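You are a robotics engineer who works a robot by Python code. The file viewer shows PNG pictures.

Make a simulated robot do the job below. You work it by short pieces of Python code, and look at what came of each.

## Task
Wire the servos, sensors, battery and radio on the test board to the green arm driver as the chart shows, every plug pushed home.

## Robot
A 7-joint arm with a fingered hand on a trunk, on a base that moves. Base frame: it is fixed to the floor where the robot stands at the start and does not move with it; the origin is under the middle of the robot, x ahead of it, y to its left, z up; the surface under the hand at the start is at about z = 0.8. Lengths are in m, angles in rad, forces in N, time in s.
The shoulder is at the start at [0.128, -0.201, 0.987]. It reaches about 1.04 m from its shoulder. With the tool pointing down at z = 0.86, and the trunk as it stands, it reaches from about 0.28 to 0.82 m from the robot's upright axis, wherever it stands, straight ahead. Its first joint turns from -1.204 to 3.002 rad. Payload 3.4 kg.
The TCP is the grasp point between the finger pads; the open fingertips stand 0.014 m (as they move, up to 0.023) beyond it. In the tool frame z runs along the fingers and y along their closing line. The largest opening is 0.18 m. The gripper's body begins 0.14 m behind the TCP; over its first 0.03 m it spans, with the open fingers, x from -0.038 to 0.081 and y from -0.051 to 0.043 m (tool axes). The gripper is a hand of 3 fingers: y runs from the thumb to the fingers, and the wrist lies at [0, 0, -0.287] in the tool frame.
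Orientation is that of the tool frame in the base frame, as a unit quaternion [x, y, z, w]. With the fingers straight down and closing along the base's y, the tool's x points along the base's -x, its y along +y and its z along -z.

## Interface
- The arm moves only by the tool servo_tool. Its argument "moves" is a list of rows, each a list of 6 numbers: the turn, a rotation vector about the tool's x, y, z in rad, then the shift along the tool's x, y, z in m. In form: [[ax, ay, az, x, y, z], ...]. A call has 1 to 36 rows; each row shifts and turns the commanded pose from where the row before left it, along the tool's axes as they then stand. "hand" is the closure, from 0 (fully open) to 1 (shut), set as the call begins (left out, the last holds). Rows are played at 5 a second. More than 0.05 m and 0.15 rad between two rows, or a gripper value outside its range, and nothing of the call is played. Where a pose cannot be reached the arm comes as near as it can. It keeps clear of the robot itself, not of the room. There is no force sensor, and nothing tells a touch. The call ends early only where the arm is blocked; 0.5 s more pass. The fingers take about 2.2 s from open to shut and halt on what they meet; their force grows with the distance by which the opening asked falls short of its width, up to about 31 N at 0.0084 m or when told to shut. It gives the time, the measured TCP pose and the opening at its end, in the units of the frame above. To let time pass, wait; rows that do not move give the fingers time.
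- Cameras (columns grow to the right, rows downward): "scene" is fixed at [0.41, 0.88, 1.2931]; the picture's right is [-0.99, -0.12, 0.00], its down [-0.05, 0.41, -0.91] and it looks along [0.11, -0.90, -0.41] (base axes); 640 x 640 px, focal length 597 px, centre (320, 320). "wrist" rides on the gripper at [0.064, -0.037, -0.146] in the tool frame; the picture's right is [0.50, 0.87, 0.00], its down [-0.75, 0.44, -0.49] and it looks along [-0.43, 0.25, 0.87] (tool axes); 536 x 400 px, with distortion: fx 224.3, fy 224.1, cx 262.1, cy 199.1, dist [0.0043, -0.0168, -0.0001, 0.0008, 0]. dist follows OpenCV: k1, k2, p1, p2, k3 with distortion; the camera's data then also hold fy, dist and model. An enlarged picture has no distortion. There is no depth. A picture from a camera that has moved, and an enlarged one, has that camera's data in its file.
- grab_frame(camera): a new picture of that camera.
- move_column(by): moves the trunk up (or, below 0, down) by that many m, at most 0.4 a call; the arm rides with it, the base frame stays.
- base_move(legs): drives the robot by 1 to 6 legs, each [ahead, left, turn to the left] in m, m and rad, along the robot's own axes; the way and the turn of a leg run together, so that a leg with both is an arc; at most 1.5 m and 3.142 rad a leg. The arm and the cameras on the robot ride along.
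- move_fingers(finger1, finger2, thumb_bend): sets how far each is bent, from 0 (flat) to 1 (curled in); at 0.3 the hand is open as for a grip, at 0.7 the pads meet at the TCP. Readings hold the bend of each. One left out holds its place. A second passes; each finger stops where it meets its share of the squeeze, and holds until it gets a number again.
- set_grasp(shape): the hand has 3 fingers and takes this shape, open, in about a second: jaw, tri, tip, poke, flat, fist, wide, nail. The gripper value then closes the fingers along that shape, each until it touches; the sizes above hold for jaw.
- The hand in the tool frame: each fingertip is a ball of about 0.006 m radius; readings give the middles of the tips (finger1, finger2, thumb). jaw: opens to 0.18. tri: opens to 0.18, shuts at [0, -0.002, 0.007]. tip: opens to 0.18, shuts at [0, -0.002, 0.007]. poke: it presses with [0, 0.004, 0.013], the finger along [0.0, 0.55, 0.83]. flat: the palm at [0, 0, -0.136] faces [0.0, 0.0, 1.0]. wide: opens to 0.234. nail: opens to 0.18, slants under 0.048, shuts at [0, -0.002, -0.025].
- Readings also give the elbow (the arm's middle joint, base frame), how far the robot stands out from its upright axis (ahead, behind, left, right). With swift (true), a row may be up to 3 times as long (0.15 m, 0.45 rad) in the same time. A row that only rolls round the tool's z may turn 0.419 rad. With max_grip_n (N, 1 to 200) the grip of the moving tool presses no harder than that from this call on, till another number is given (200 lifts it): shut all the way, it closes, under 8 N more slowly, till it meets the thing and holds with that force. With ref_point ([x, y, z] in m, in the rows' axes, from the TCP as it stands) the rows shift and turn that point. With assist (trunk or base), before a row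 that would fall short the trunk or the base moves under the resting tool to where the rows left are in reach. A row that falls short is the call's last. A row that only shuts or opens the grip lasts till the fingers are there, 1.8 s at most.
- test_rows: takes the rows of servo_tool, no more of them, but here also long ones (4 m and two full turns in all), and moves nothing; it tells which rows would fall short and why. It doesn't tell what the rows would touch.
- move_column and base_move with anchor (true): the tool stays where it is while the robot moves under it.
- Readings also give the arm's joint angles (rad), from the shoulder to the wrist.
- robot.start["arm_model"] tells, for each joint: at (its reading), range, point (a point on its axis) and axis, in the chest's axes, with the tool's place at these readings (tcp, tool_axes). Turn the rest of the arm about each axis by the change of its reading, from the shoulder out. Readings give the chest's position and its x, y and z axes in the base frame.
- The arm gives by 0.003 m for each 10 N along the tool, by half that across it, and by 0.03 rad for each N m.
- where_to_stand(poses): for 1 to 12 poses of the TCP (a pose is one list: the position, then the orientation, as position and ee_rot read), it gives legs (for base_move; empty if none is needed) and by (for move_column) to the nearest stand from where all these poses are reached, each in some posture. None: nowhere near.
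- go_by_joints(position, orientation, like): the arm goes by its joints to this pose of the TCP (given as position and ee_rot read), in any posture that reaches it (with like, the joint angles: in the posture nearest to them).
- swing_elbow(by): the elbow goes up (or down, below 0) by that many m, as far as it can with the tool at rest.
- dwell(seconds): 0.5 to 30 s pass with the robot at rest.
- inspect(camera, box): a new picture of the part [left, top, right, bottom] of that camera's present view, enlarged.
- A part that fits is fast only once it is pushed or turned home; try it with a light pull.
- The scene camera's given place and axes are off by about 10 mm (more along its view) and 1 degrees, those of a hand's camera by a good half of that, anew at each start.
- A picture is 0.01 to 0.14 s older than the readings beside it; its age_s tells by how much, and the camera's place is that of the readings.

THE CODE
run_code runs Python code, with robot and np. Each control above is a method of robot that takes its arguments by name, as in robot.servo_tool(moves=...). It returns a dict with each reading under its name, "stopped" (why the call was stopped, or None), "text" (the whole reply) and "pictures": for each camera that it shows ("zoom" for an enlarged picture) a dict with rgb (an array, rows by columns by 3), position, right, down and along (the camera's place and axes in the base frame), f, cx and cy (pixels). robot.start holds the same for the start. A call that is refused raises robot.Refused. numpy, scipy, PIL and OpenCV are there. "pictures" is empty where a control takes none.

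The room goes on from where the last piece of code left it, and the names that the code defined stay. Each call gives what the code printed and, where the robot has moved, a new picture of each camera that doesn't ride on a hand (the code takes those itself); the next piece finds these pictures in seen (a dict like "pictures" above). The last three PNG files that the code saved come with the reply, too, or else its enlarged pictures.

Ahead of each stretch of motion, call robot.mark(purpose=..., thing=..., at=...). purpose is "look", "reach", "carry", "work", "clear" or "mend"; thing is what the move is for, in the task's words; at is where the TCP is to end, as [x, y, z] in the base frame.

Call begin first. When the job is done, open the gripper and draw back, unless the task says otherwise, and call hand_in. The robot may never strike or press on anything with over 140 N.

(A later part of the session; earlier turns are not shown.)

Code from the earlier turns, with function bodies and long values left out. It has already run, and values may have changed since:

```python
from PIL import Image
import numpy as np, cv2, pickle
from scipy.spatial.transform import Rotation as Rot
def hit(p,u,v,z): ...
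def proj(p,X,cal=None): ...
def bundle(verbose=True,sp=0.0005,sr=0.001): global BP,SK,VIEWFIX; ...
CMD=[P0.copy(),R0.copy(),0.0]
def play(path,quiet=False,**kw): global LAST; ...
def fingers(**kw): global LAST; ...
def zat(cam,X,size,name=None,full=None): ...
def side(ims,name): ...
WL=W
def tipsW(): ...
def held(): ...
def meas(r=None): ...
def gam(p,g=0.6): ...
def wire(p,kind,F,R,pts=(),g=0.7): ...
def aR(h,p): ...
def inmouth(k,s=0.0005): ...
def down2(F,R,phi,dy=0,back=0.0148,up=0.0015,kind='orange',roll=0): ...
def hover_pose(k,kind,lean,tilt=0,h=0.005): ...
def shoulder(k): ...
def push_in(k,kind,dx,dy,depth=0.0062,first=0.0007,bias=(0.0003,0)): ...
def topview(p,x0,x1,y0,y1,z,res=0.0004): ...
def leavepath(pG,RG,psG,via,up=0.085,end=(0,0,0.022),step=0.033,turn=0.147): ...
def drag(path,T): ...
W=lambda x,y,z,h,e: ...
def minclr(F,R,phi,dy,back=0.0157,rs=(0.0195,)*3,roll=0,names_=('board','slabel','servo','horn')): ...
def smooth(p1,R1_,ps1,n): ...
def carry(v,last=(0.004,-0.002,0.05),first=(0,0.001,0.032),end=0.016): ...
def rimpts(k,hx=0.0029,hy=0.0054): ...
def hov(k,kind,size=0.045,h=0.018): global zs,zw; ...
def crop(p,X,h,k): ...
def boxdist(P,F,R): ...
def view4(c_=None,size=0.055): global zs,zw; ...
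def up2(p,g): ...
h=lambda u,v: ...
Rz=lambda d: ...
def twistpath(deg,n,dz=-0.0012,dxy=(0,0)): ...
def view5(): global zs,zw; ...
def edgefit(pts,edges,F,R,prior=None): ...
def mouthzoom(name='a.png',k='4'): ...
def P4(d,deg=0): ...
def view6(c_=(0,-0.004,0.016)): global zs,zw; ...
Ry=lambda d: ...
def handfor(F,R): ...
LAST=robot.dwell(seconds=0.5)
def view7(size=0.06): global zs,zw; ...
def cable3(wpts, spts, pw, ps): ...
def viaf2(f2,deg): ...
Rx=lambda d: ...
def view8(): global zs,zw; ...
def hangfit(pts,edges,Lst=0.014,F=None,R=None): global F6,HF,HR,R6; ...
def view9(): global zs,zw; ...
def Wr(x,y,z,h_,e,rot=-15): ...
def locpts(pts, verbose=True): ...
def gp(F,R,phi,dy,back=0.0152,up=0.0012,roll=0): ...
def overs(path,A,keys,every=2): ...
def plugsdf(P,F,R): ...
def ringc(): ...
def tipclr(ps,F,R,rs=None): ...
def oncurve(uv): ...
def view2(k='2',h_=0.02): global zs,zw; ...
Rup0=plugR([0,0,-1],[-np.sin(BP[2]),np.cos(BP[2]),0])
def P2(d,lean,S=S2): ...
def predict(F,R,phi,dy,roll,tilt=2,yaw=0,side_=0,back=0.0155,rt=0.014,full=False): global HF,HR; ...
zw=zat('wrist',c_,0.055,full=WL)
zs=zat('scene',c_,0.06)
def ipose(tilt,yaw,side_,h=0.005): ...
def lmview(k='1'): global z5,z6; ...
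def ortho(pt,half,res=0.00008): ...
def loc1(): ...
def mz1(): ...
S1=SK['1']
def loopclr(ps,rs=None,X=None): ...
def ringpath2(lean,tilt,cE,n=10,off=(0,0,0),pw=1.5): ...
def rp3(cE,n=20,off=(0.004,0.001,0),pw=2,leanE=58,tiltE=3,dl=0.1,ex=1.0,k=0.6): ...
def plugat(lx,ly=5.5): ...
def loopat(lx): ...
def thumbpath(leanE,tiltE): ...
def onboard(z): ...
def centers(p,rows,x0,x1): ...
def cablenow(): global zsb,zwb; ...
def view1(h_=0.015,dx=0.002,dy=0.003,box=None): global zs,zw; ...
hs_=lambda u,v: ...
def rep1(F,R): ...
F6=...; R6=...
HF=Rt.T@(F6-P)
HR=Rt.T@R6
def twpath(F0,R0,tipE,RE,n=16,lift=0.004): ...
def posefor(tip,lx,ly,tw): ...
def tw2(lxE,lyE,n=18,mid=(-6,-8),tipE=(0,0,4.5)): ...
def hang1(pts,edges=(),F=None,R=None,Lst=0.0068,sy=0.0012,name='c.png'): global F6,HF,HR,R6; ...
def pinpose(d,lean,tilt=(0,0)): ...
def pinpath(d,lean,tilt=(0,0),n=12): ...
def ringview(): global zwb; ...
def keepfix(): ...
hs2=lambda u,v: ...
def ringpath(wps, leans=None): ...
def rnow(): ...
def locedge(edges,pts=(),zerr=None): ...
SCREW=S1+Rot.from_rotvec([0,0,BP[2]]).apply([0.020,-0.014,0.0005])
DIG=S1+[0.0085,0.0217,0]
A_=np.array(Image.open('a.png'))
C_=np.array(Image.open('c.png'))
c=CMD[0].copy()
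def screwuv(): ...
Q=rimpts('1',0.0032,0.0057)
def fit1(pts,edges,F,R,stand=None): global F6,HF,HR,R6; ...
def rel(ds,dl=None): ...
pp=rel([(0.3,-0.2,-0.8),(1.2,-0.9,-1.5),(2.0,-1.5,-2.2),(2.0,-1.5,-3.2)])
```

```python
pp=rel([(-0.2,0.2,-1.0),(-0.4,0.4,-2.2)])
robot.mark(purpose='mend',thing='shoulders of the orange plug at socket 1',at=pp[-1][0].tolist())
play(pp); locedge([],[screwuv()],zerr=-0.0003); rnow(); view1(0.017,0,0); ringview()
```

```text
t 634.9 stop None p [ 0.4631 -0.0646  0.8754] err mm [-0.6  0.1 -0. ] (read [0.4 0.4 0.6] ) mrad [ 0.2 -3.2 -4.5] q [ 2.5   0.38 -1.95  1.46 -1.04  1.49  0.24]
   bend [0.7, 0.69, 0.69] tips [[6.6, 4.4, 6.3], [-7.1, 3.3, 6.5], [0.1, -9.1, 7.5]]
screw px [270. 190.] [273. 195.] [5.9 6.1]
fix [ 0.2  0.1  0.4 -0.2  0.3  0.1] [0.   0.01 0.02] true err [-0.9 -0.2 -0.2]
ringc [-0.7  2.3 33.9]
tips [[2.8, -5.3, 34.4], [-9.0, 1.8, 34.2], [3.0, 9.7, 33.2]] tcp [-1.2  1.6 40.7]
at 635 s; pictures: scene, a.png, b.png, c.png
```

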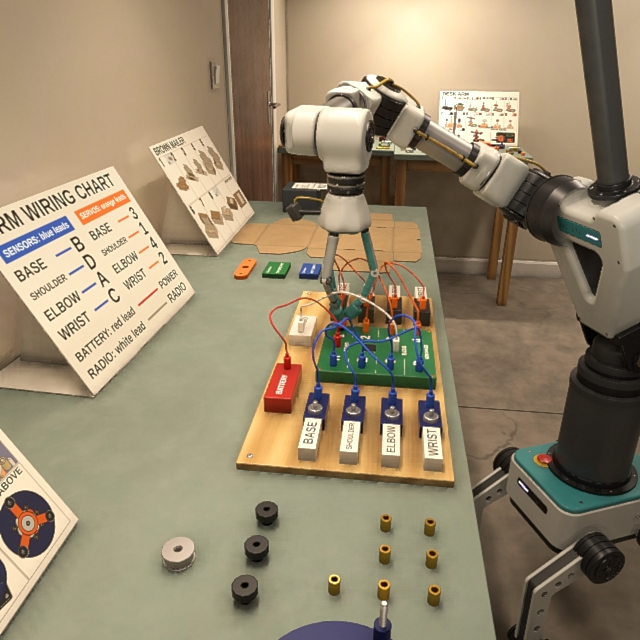

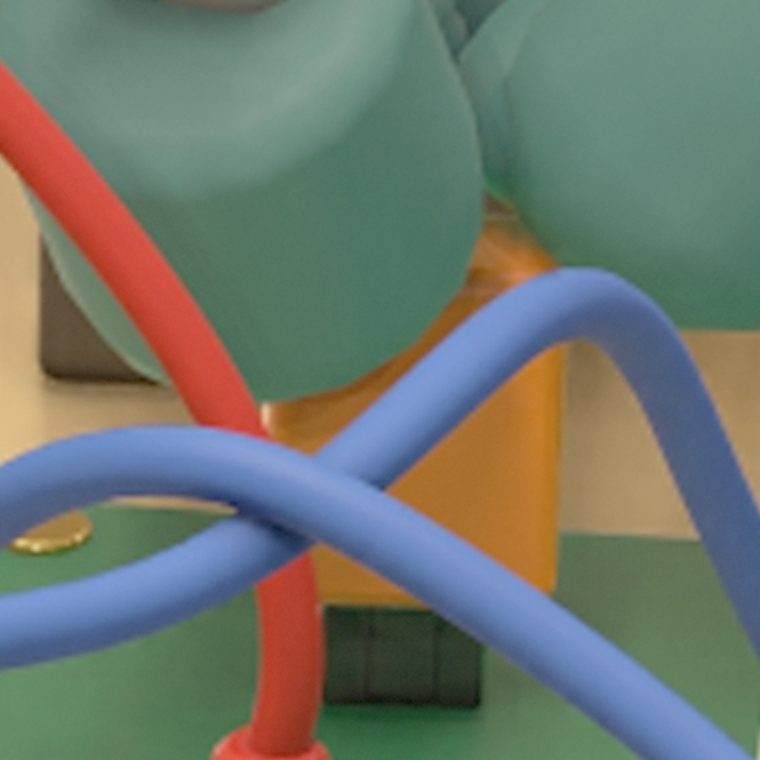

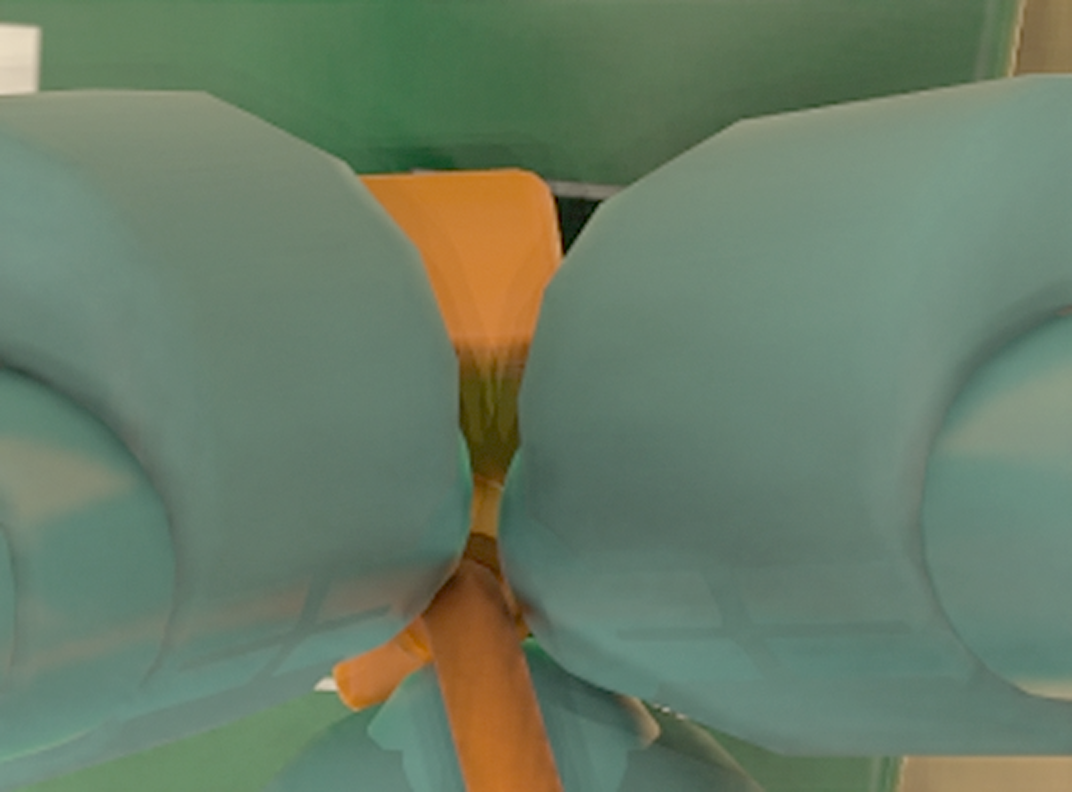

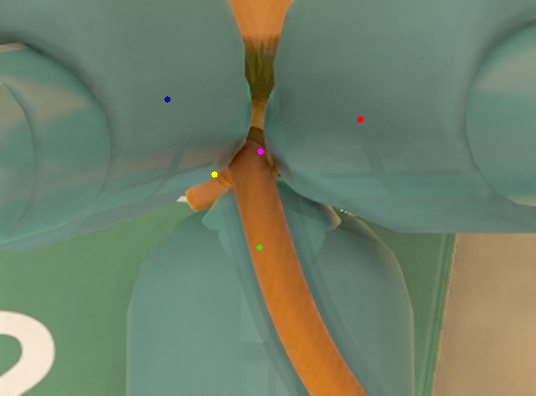

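```python
robot.mark(purpose='mend',thing='orange plug at socket 1',at=CMD[0].tolist())
fingers(finger1=0.712,finger2=0.71,thumb_bend=0.703); locedge([],[screwuv()],zerr=-0.0003); rnow(); view1(0.017,0,0); ringview()
```

```text
t 635.8 stop None p [ 0.4629 -0.0644  0.8757] err mm [-0.7  0.4  0.4] (read [0.2 0.6 1. ] ) mrad [ 1.3 -3.5 -4.4] q [ 2.5   0.38 -1.95  1.46 -1.04  1.49  0.24]
   bend [0.69, 0.71, 0.7] tips [[8.3, 2.9, 7.0], [-1.0, 1.9, 6.1], [0.5, -6.9, 8.3]]
screw px [261. 201.] [265. 204.] [5.9 6.1]
fix [ 0.3  0.   0.7 -0.1  0.3  0.1] [0.01 0.01 0.04] true err [-1.1  0.  -0.2]
ringc [ 3.1  1.5 33.6]
tips [[4.8, -4.5, 33.8], [-3.1, 0.5, 34.7], [2.2, 7.7, 32.5]] tcp [-1.4  1.8 40.8]
at 636 s; pictures: scene, a.png, b.png, c.png
```

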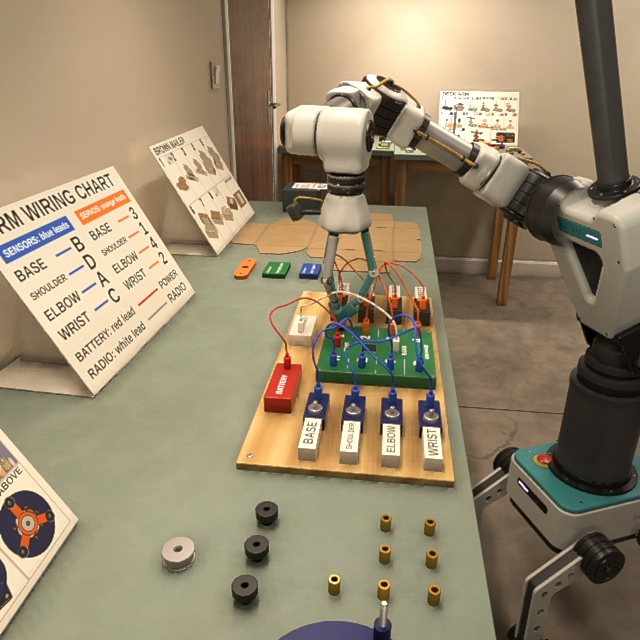

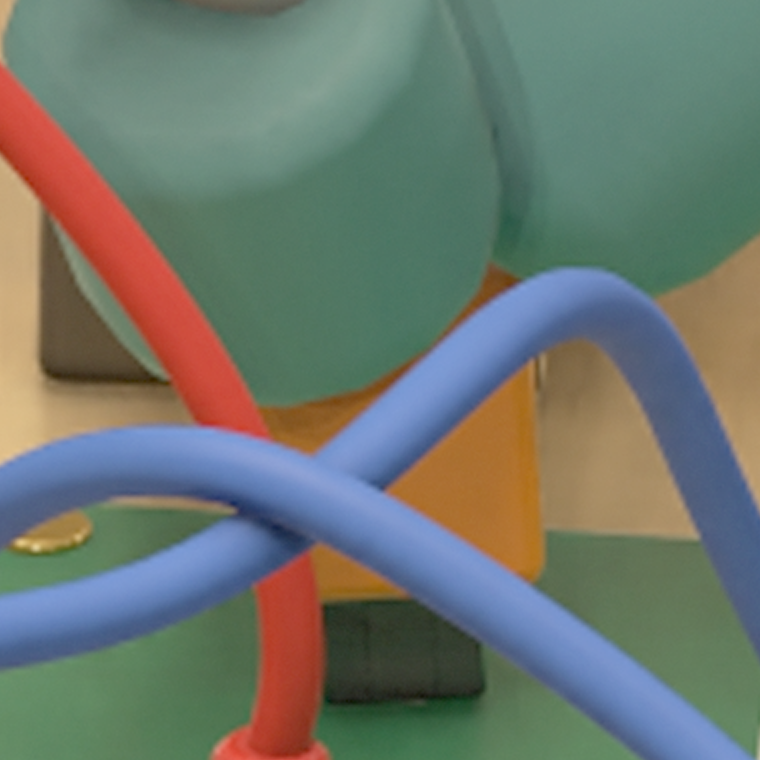

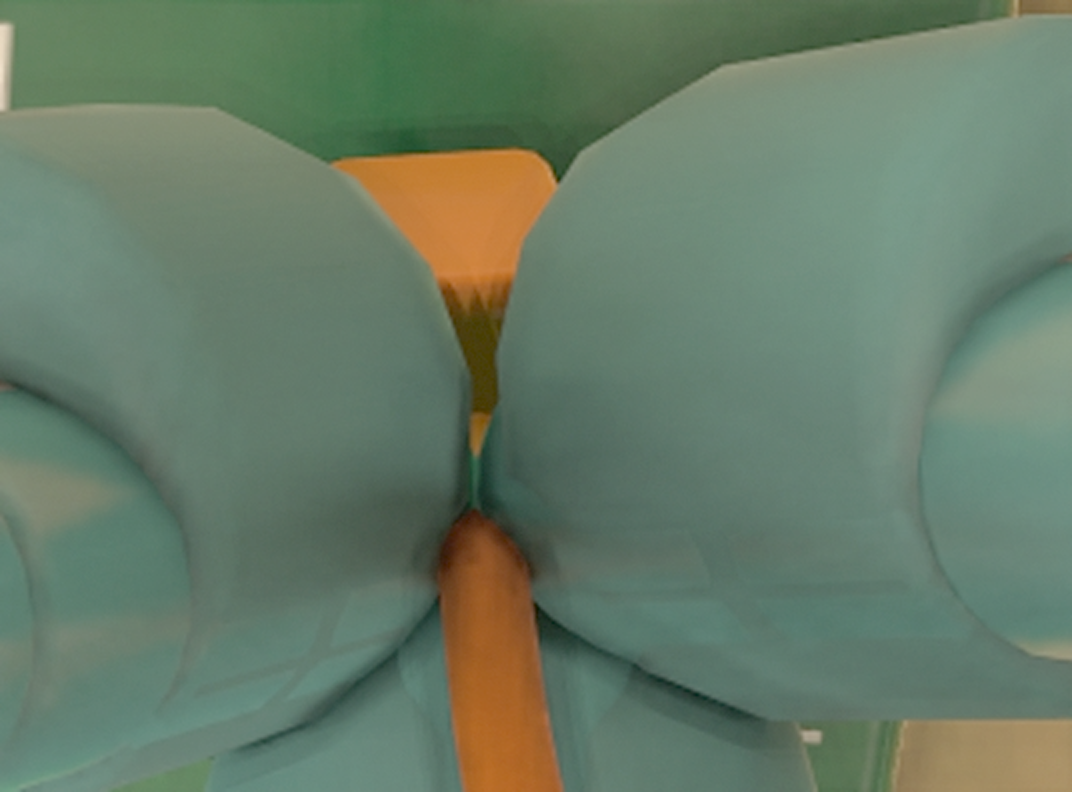

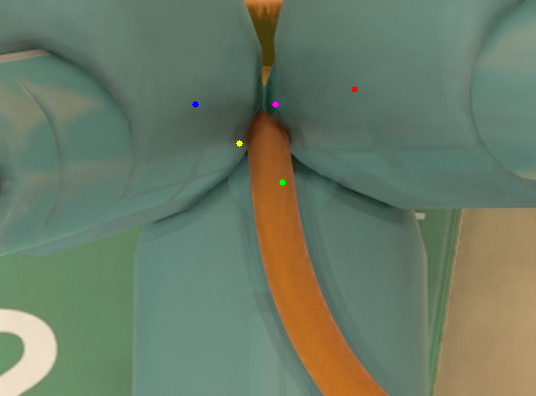

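```python
pp=rel([(0.2,-0.3,1.4),(1.1,-2.0,2.0),(1.8,-3.6,1.8)])
robot.mark(purpose='mend',thing='orange plug over socket 1',at=pp[-1][0].tolist())
play(pp); locedge([],[screwuv()],zerr=-0.0008); rnow(); view1(0.017,0,0); ringview()
```

```text
t 636.9 stop None p [ 0.4648 -0.0674  0.8763] err mm [-0.7  1.  -0.9] (read [-0.2  0.6  0.7] ) mrad [ 2.7 -6.4 -3. ] q [ 2.5   0.38 -1.95  1.47 -1.05  1.5   0.24]
   bend [0.69, 0.72, 0.7] tips [[7.8, 2.0, 6.9], [0.3, 2.2, 5.0], [0.6, -5.8, 7.0]]
screw px [258. 190.] [269. 202.] [5.8 6. ]
fix [ 0.6  0.6  0.3 -0.7  0.7  0.2] [0.01 0.01 0.01] true err [-1.4  0.2 -0.8]
ringc [ 4.4 -1.9 35.7]
tips [[6.3, -6.9, 35.1], [-0.6, -3.7, 37.0], [3.3, 3.3, 35.0]] tcp [ 0.1 -1.6 42. ]
at 637 s; pictures: scene, a.png, b.png, c.png
```

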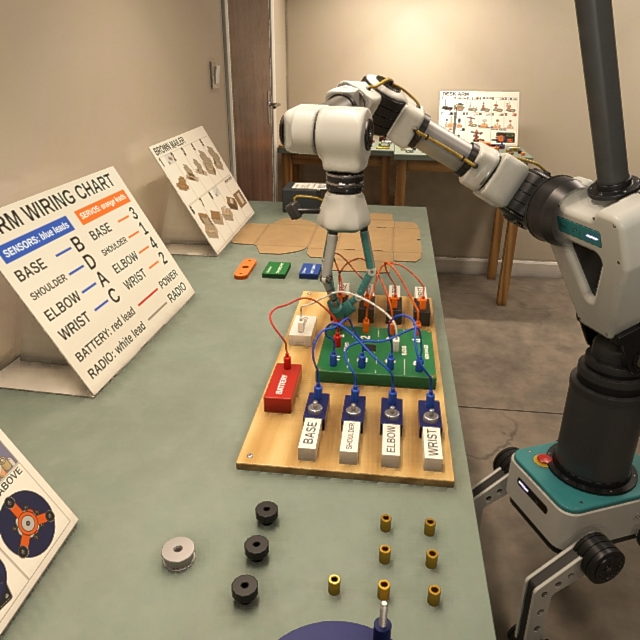

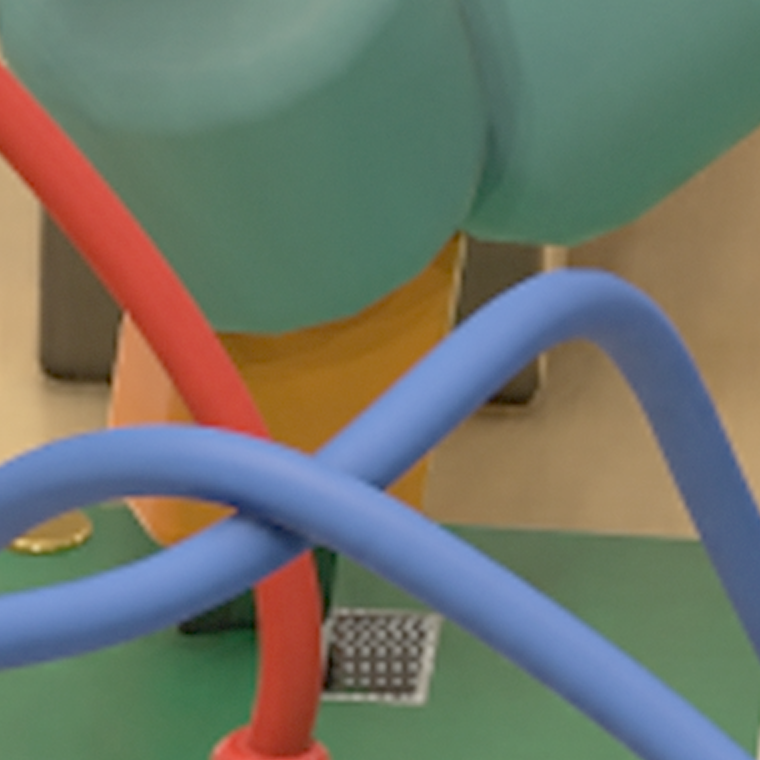

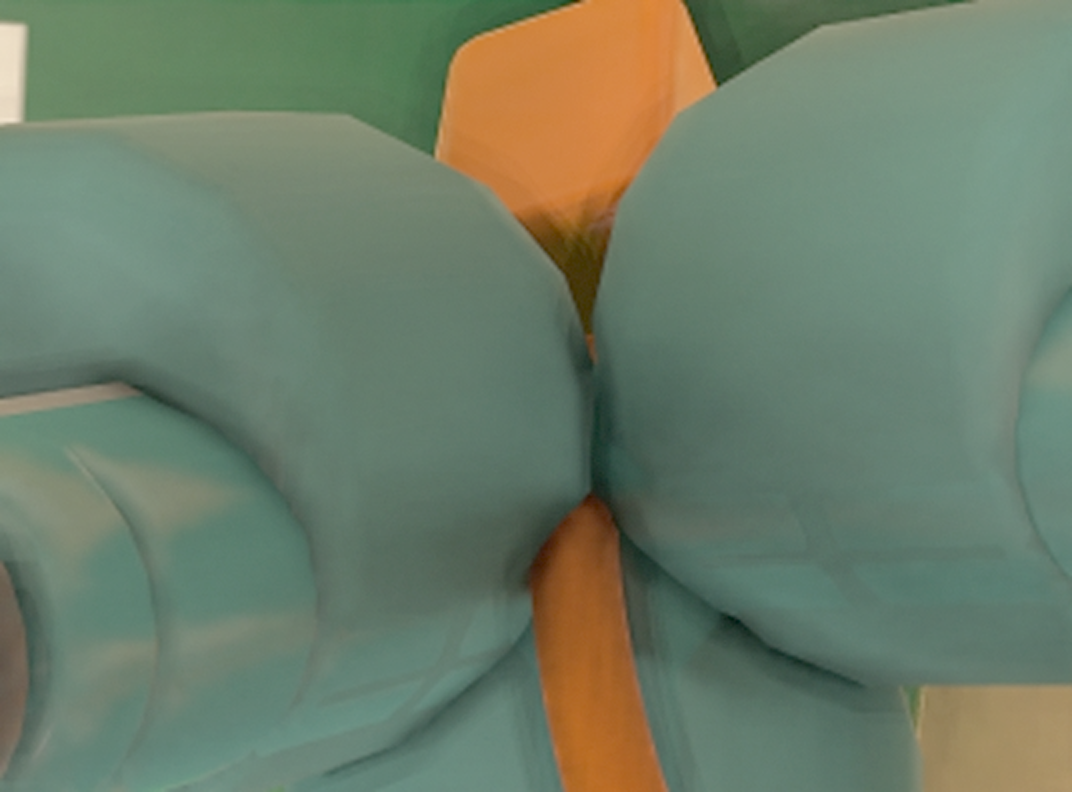

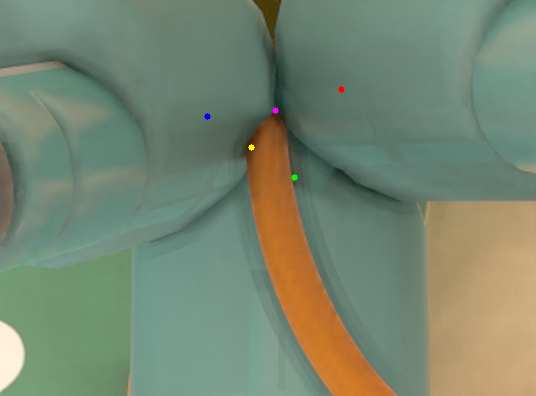

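```python
zw=zat('wrist',S1+[0.006,0,0.015],0.045,full=WL); Image.fromarray(up2(zw,0.55)).save('b.png'); print(LAST['text'])
```

```text
clock: 636.9
position: [0.4653, -0.0678, 0.8779]
ee_rot: [0.974, -0.226, 0.003, -0.001]
finger_gap: 0.0
shape: fingers
bend: [0.69, 0.72, 0.7]
fingertips: [[0.0078, 0.002, 0.0069], [0.0003, 0.0022, 0.005], [0.0006, -0.0058, 0.007]]
joint angles: [2.505, 0.384, -1.95, 1.466, -1.047, 1.496, 0.239]
elbow: [0.4156, -0.4238, 1.178]
joints allow a turn about the tool's z of: [2.967, -3.316]
trunk travel left (down, up): [-0.102, 0.44]
robot x, y, heading: [-0.1102, -0.2991, 0.392]
stands out: [0.725, 0.285, 0.262, 0.403]
chest position: [-0.0069, -0.258, 0.9968]
chest axes: [[0.861, 0.357, -0.3624], [-0.382, 0.9242, 0.0028], [0.3359, 0.136, 0.932]]
at 637 s; pictures: b.png
```

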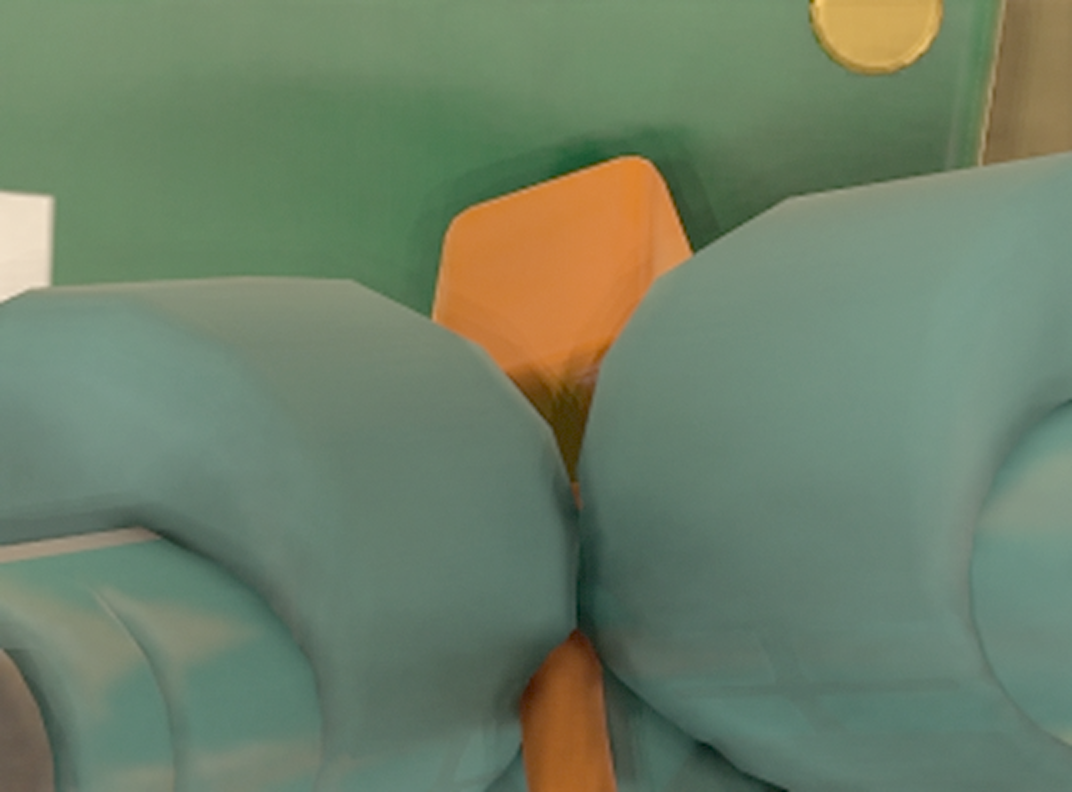

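```python
Rg=Rot.from_rotvec(np.radians([0,-8,0])).as_matrix()@Rot.from_rotvec([0,0,np.radians(115)]).as_matrix()@Rup0
fit1([('w','ft1',h(454,216)),('w','fb1',h(644,156)),('s','ft1',hs_(162,542)),('s','nt1',hs_(182,629))],
     [('w','ft1','rt1',h(439,310)),('w','fb1','fb2',h(686,250)),('w','rt1','rb1',h(550,372)),('s','rt2','ft2',hs_(455,260)),('s','rt2','ft2',hs_(419,500)),('s','rb1','fb1',hs_(126,330)),('s','rb1','fb1',hs_(113,420)),('s','nt1','nt2',hs_(250,628)),('s',[0.0043,0.0018,0.0],[0.0043,0.0018,0.0078],hs_(333,570))],S1+[0.006,-0.001,0.009],Rg)
```

```text
res [ 0.4 -0.1 -0.2 -0.2 -0.  -0.3  0.1  0.2 -0.1 -0.1  0.   0.2  0.1 -0.1 -0.1  0.1  0.1]
front [ 6.6 -3.9  8. ] tongue [ 7.5 -4.6  0.6] top leans [-6.8  5.7] twist 118.4 boot [ 3.5 -1.3 33.7]
  corners [[12.4, -4.4, 1.1], [10.6, -0.8, 0.6], [4.4, -8.5, 0.6], [2.6, -4.9, 0.0]]
tips in plug [[-0.0, -6.3, -26.5], [4.5, -0.8, -29.5], [-1.9, 4.0, -27.8]] ringc in plug [ -0.7  -1.2 -27.8]
at 637 s; pictures: a.png
```

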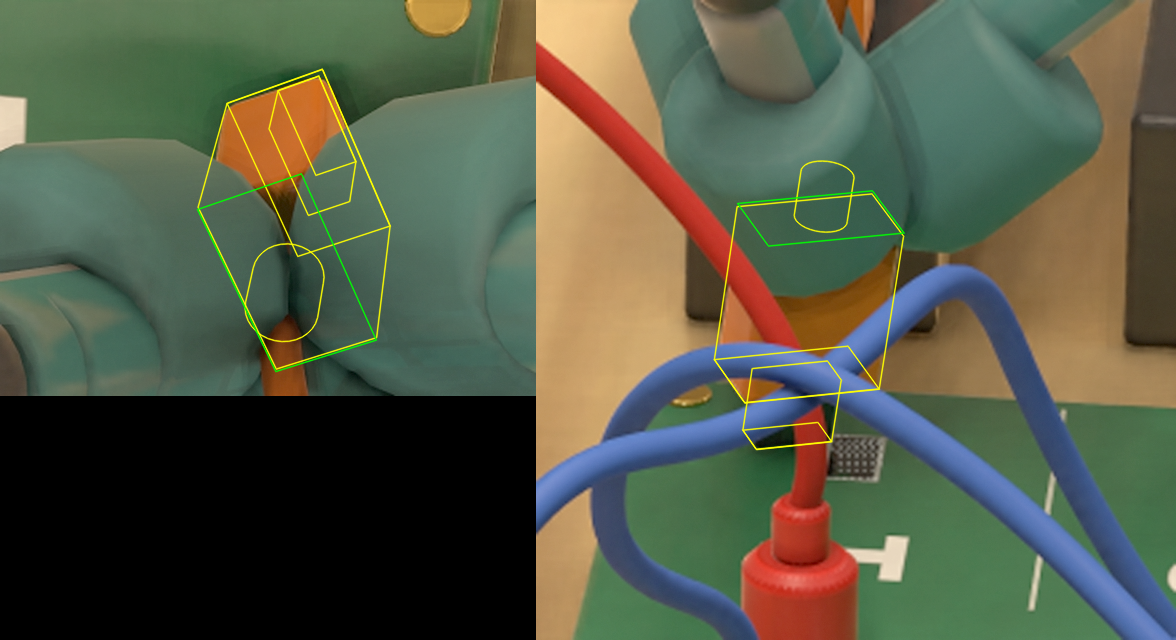

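```python
pp=rel([(0,0,1.8),(-1.5,0.8,3.2),(-3.8,2.0,3.2),(-5.0,2.6,3.0)])
robot.mark(purpose='mend',thing='orange plug over socket 1',at=pp[-1][0].tolist())
play(pp); locedge([],[screwuv()],zerr=-0.0008); rnow(); view1(0.017,0,0); zw=zat('wrist',S1+[0.003,0,0.015],0.045,full=WL); Image.fromarray(up2(zw,0.55)).save('b.png'); F,R=held(); rep1(F,R)
side([wire(zw,'orange',F,R,()),wire(zs,'orange',F,R,())],'c.png')
```

```text
t 638.2 stop None p [ 0.4598 -0.0658  0.8805] err mm [-0.7 -0.1  0.3] (read [ 1.  -0.  -0.5] ) mrad [ 0.8 -3.3 -4.8] q [ 2.51  0.38 -1.94  1.47 -1.04  1.5   0.25]
   bend [0.71, 0.7, 0.7] tips [[1.4, 3.2, 4.8], [-6.5, 2.4, 6.4], [0.2, -8.0, 8.9]]
screw px [270. 209.] [268. 199.] [5.9 6.1]
fix [-0.1 -0.7  0.7  0.7 -0.1 -0.1] [-0.   -0.01  0.05] true err [-0.3  0.  -0.7]
ringc [-4.7  3.6 38.4]
tips [[-3.9, -2.7, 40.3], [-10.7, 1.5, 38.7], [-0.0, 7.9, 36.2]] tcp [-3.8  0.8 45.1]
front [ 2.7 -1.5 11.1] tongue [ 3.5 -2.2  3.7] top leans [-6.7  5.8] twist 118.2 boot [-0.4  1.1 36.8]
  corners [[8.4, -2.0, 4.2], [6.7, 1.6, 3.7], [0.4, -6.0, 3.7], [-1.3, -2.5, 3.1]]
at 639 s; pictures: scene, a.png, b.png, c.png
```

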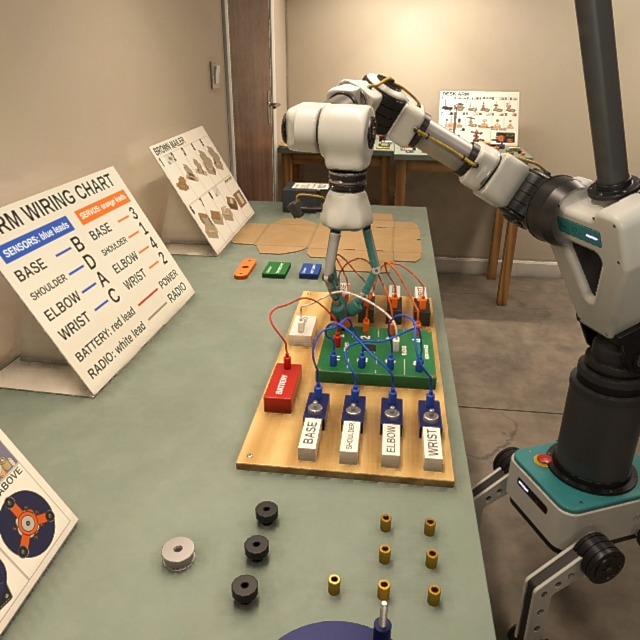

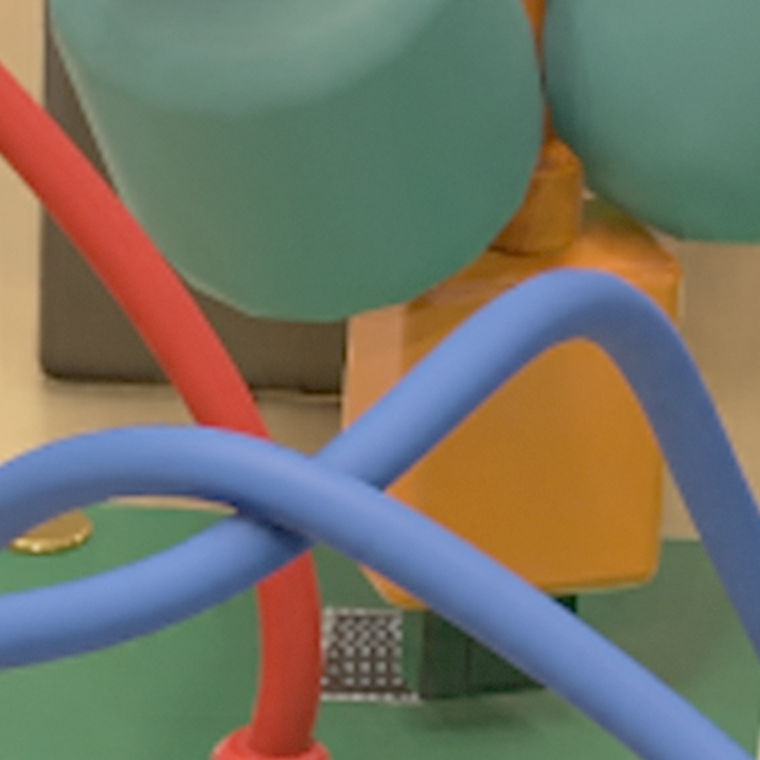

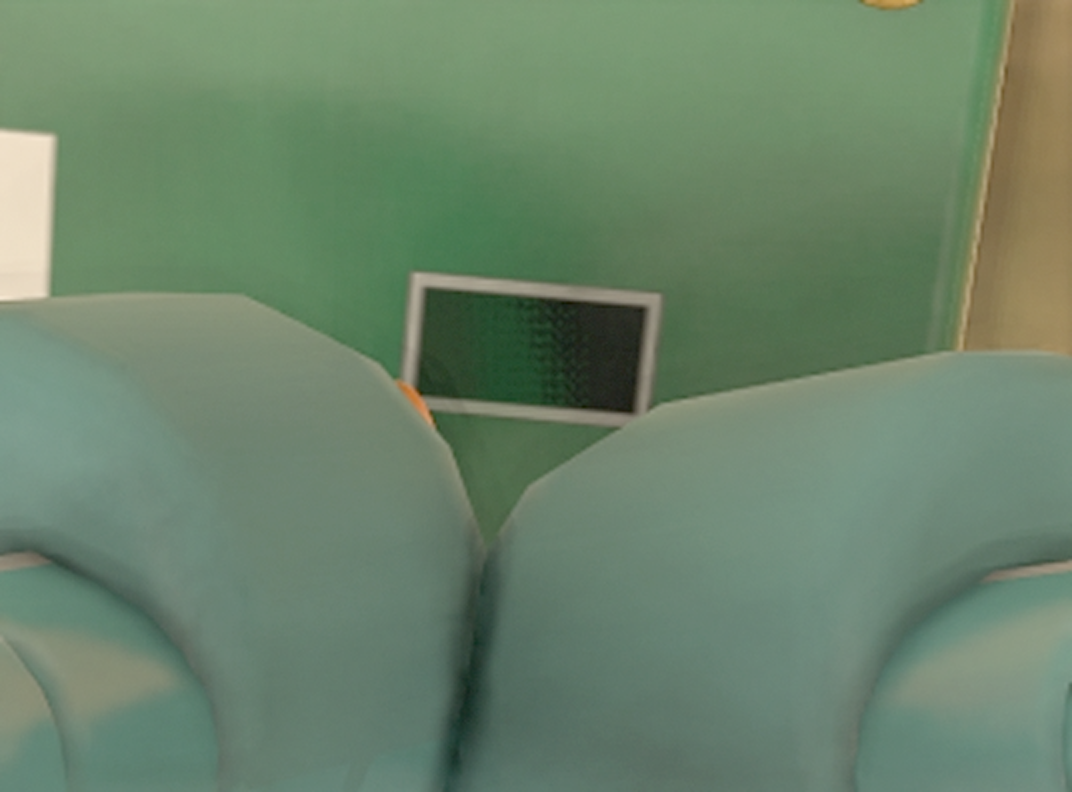

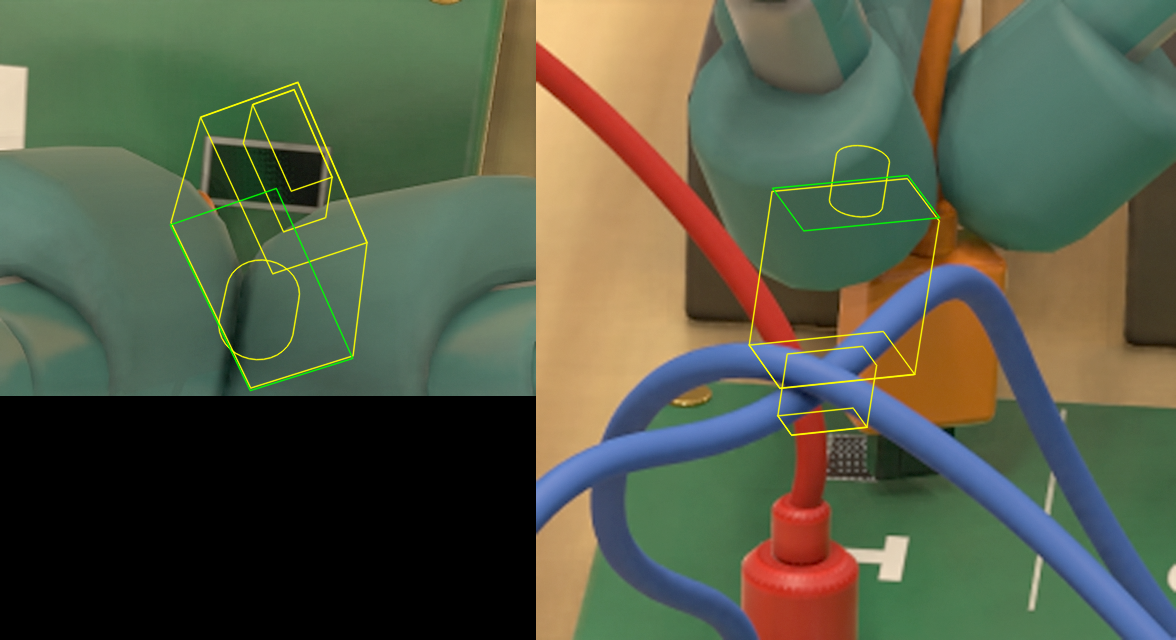

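```python
Q=rimpts('1',0.0032,0.0057)
locedge([],[(zw,Q[1],h(412,271)),(zw,Q[2],h(662,295)),screwuv(),(zw,DIG,h(56,135))],zerr=-0.001); rnow()
zw=zat('wrist',S1+[-0.007,0.005,0.03],0.045,full=WL); im=up2(zw,0.55).copy()
for X,c in zip(tipsW(),[(255,0,0),(0,255,0),(0,0,255)]):
    u,v=proj(zw,X)*2; cv2.circle(im,(int(u),int(v)),5,c,-1)
Image.fromarray(im).save('b.png')
zs=zat('scene',S1+[-0.006,0.005,0.022],0.02); Image.fromarray(up2(zs,0.55)[160:1120,160:1120]).save('a.png')
Image.fromarray(cv2.resize(gam(WL,0.7)['rgb'],None,fx=2,fy=2,interpolation=cv2.INTER_CUBIC)).save('c.png')
```

```text
screw px [270. 197.] [268. 187.] [5.9 6.1]
fix [-0.1 -0.7  0.8  0.9 -0.1 -0.3] [-0.05 -0.    0.01 -0.12  0.03  0.05  0.01  0.07  0.05] true err [-0.3  0.  -0.9]
ringc [-4.7  3.6 38.2]
at 639 s; pictures: b.png, a.png, c.png
```

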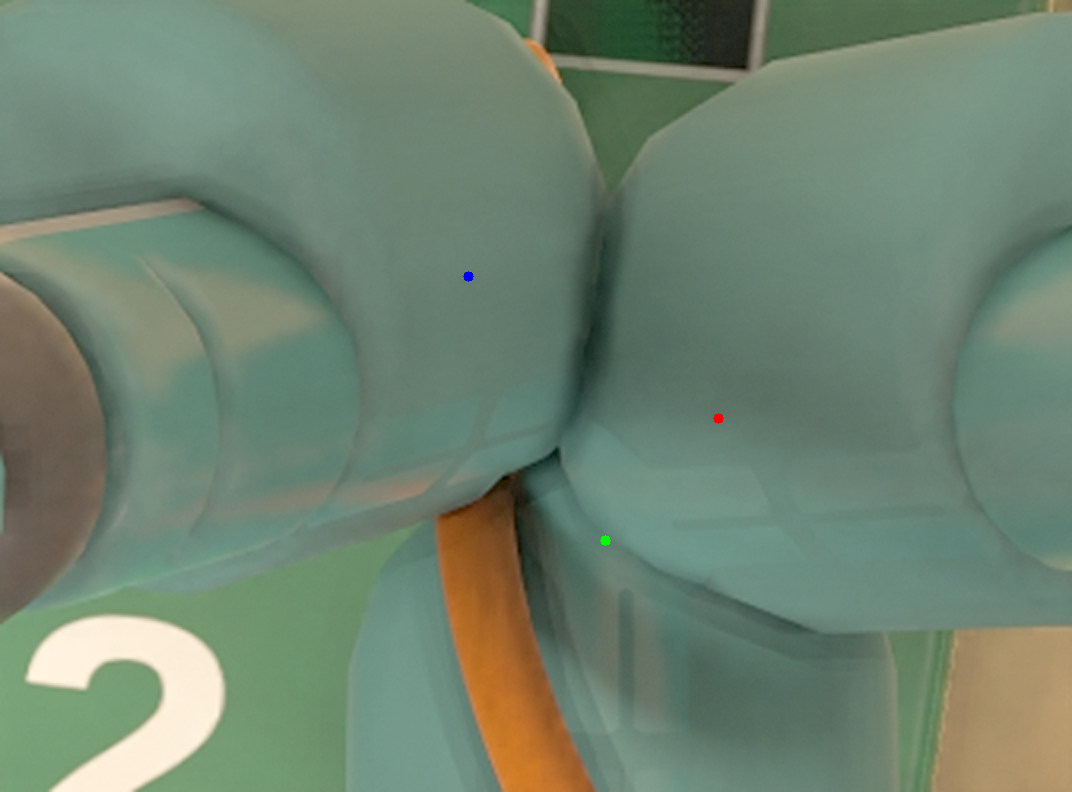

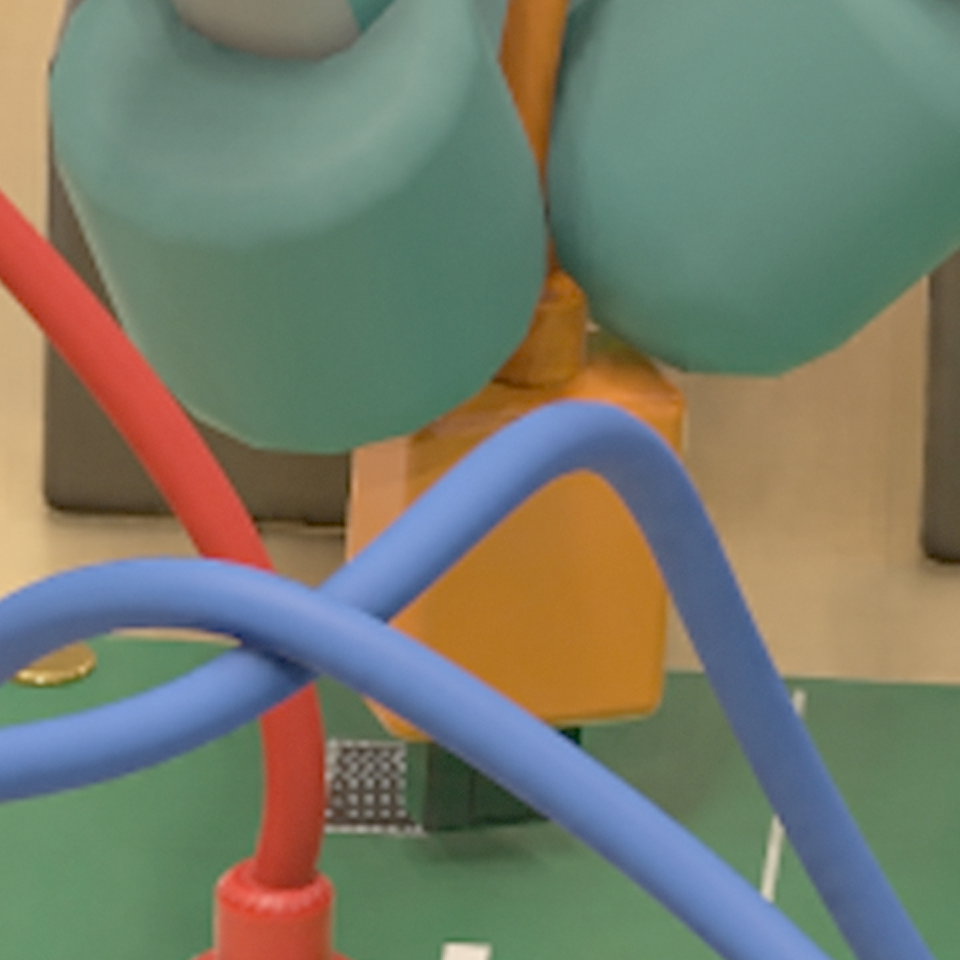

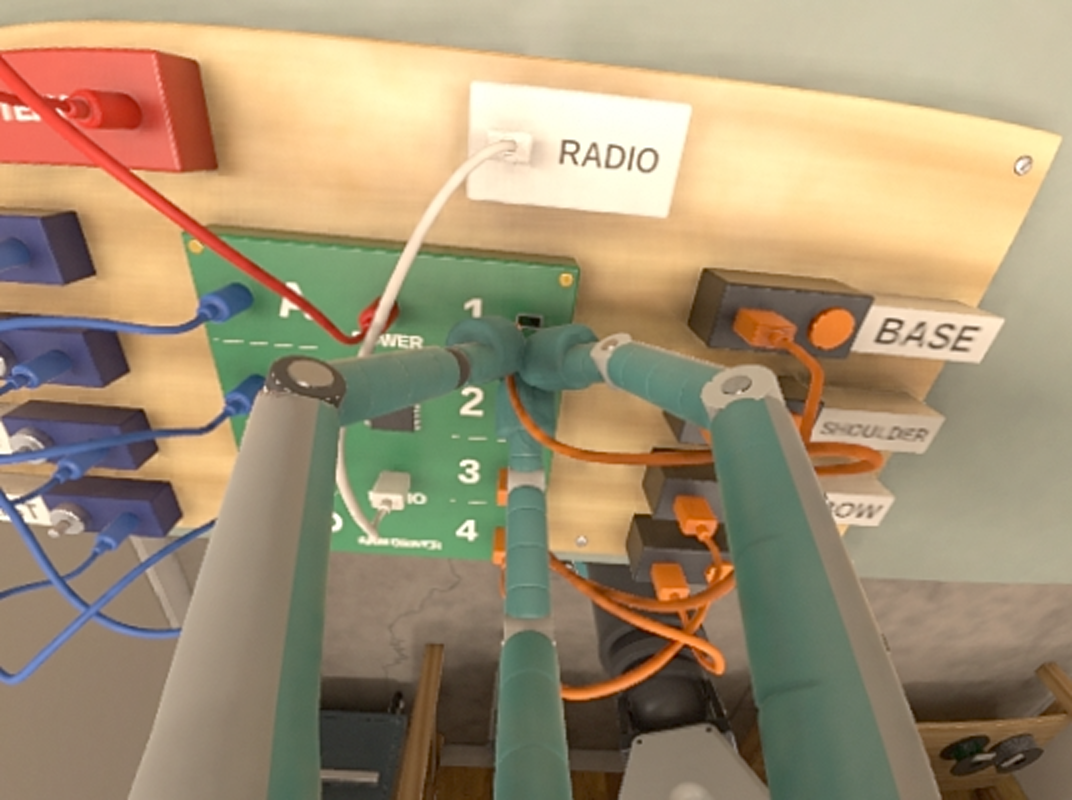

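```python
h3=lambda u,v:((u+160)/2,(v+160)/2)
Rg=Rot.from_rotvec(np.radians([0,-3,0])).as_matrix()@Rot.from_rotvec([0,0,np.radians(120)]).as_matrix()@Rup0
fit1([('w','fb1',h(537,44)),('s','ft1',h3(403,737)),('s','ft2',h3(658,708)),('s','rt2',h3(680,404)),('s','nt1',h3(430,829)),('s',[0,0,-0.02],h3(538,366))],
     [('w','fb1','fb2',h(553,74)),('s','rt2','ft2',h3(664,620)),('s','rb1','fb1',h3(355,470)),('s','rb1','fb1',h3(351,550)),('s','rt1','ft1',h3(410,480)),('s','nt1','nt2',h3(530,821)),('s','rt1','rt2',h3(500,417)),('s','ft1','fb1',h3(372,712))],S1+[-0.007,0.006,0.009],Rg)
```

```text
res [ 0.  -0.6 -0.7 -0.2  0.2 -0.2  0.3 -0.2 -0.1  0.2 -0.6  0.2 -0.1  0.2  0.3  0.2 -0.   0.  -0.1 -0.3]
front [-7.   6.5  9.7] tongue [-6.7  5.6  2.3] top leans [-2.7  6.5] twist 112.1 boot [-8.2  9.4 35.5]
  corners [[-1.8, 5.4, 2.5], [-3.2, 9.1, 2.0], [-10.2, 2.2, 2.5], [-11.6, 5.9, 2.0]]
tips in plug [[0.2, -13.3, -29.0], [5.0, -6.8, -28.1], [-7.1, -4.4, -25.9]] ringc in plug [ -1.3  -7.  -27.8]
at 639 s; pictures: a.png
```

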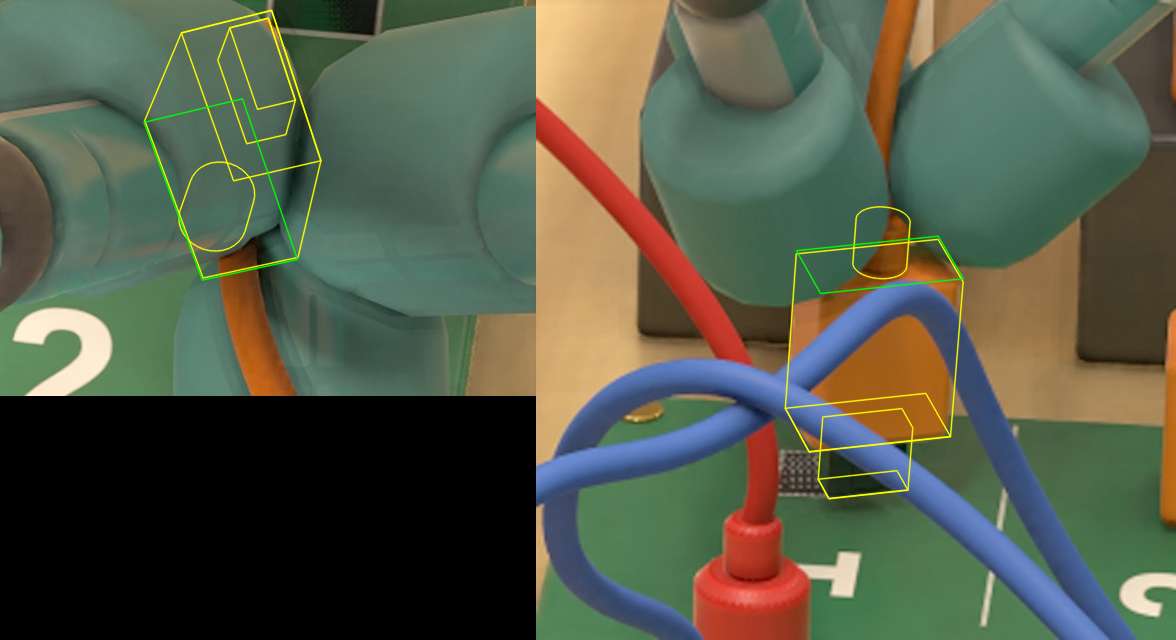

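```python
print([np.round((hit(zw,*h(476,505),S1[2]+z)-S1)*1e3,1).tolist() for z in (0.038,0.041,0.044)])
fit1([('w','fb1',h(537,44)),('s','ft1',h3(400,737)),('s','ft2',h3(658,708)),('s','rt2',h3(680,404)),('s','nt1',h3(430,829)),('s',[0,0,-0.02],h3(538,366))],
     [('w',[0,0,-0.026],[0,0,-0.034],h(476,505)),('w',[0,0,-0.026],[0,0,-0.034],h(474,490)),('w','fb1','fb2',h(553,74)),('s','rt2','ft2',h3(664,620)),('s','rb1','fb1',h3(355,470)),('s','rb1','fb1',h3(351,550)),('s','rt1','ft1',h3(410,480)),('s','nt1','nt2',h3(530,821)),('s','rt1','rt2',h3(500,417)),('s','ft1','fb1',h3(372,712))],F6,R6)
print(np.round((tipsW()-S1)*1e3,1))
```

```text
[[-9.6, 7.1, 38.0], [-8.1, 7.1, 41.0], [-6.6, 7.1, 44.0]]
res [ 0.1 -1.  -0.3 -0.1  0.1  0.   0.5 -0.7 -0.1  0.7 -0.5 -0.1 -0.3 -0.1  0.3  0.2  0.2  0.1  0.3 -0.5  0.4 -0.3]
front [-6.9  6.1  9.1] tongue [-6.5  5.8  1.6] top leans [-3.   2.3] twist 114.6 boot [-8.3  7.1 35. ]
  corners [[-1.6, 5.7, 1.9], [-3.1, 9.4, 1.6], [-9.8, 2.2, 1.6], [-11.4, 5.8, 1.3]]
tips in plug [[-0.3, -11.0, -30.4], [4.3, -4.4, -29.3], [-7.9, -2.6, -26.6]] ringc in plug [ -2.   -4.8 -28.8]
[[ -3.9  -2.7  40.1]
 [-10.7   1.5  38.5]
 [ -0.    7.9  36. ]]
at 639 s; pictures: a.png
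```

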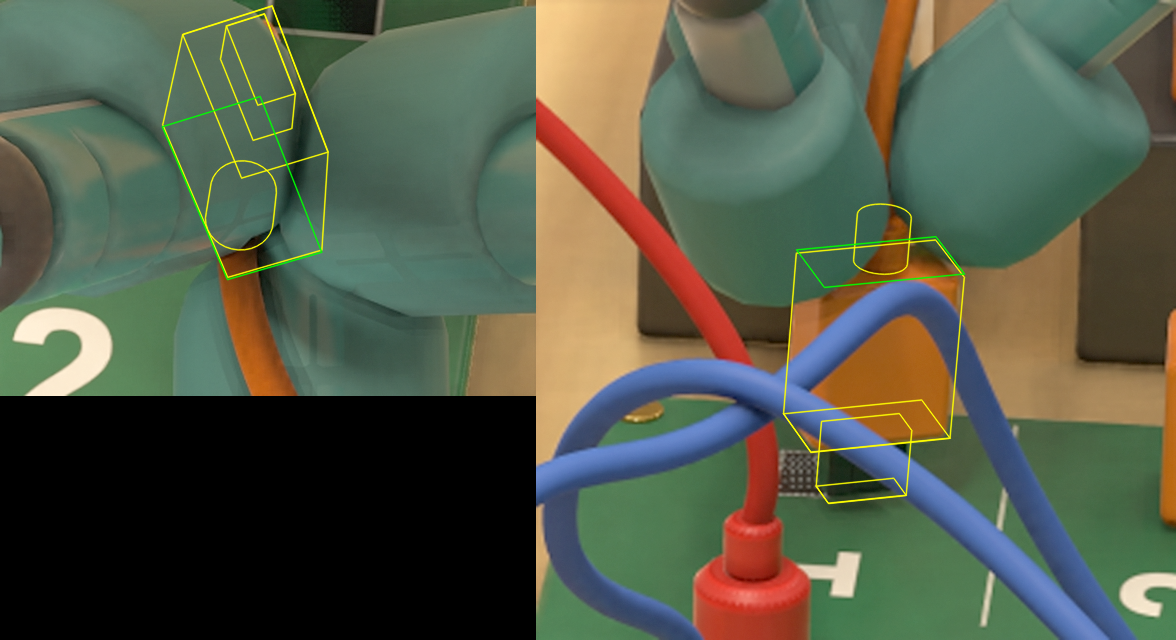

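```python
pp=rel([(1.6,-0.7,-0.2),(2.4,-1.0,-1.4),(2.4,-1.0,-3.2)])
robot.mark(purpose='mend',thing='orange plug onto the rim of socket 1',at=pp[-1][0].tolist())
def view3(zerr=-0.0005):
    global zw,zs
    locedge([],[screwuv()],zerr=zerr); view1(0.017,0,0); zw=zat('wrist',S1+[0.0,0.003,0.018],0.045,full=WL); Image.fromarray(up2(zw,0.55)).save('b.png'); print('bend',LAST['bend'])
play(pp); view3()
```

```text
t 639.7 stop None p [ 0.4641 -0.0664  0.877 ] err mm [1.2 0.4 0. ] (read [0.5 1.2 0.9] ) mrad [-0.9 -4.4 -3. ] q [ 2.5   0.38 -1.95  1.46 -1.05  1.5   0.24]
   bend [0.71, 0.7, 0.7] tips [[2.2, 2.8, 4.8], [-6.3, 3.3, 6.9], [0.2, -8.0, 8.9]]
screw px [285. 183.] [269. 201.] [5.9 6.1]
fix [-0.8  0.8  1.  -1.1 -1.  -0.1] [-0.02  0.02  0.04] true err [-0.2  1.2 -0.4]
tips [[-0.5, -2.5, 37.4], [-8.3, 0.8, 35.2], [2.5, 8.1, 33.3]] tcp [-1.3  1.  42.2]
bend [0.71, 0.7, 0.7]
at 640 s; pictures: scene, a.png, b.png
```

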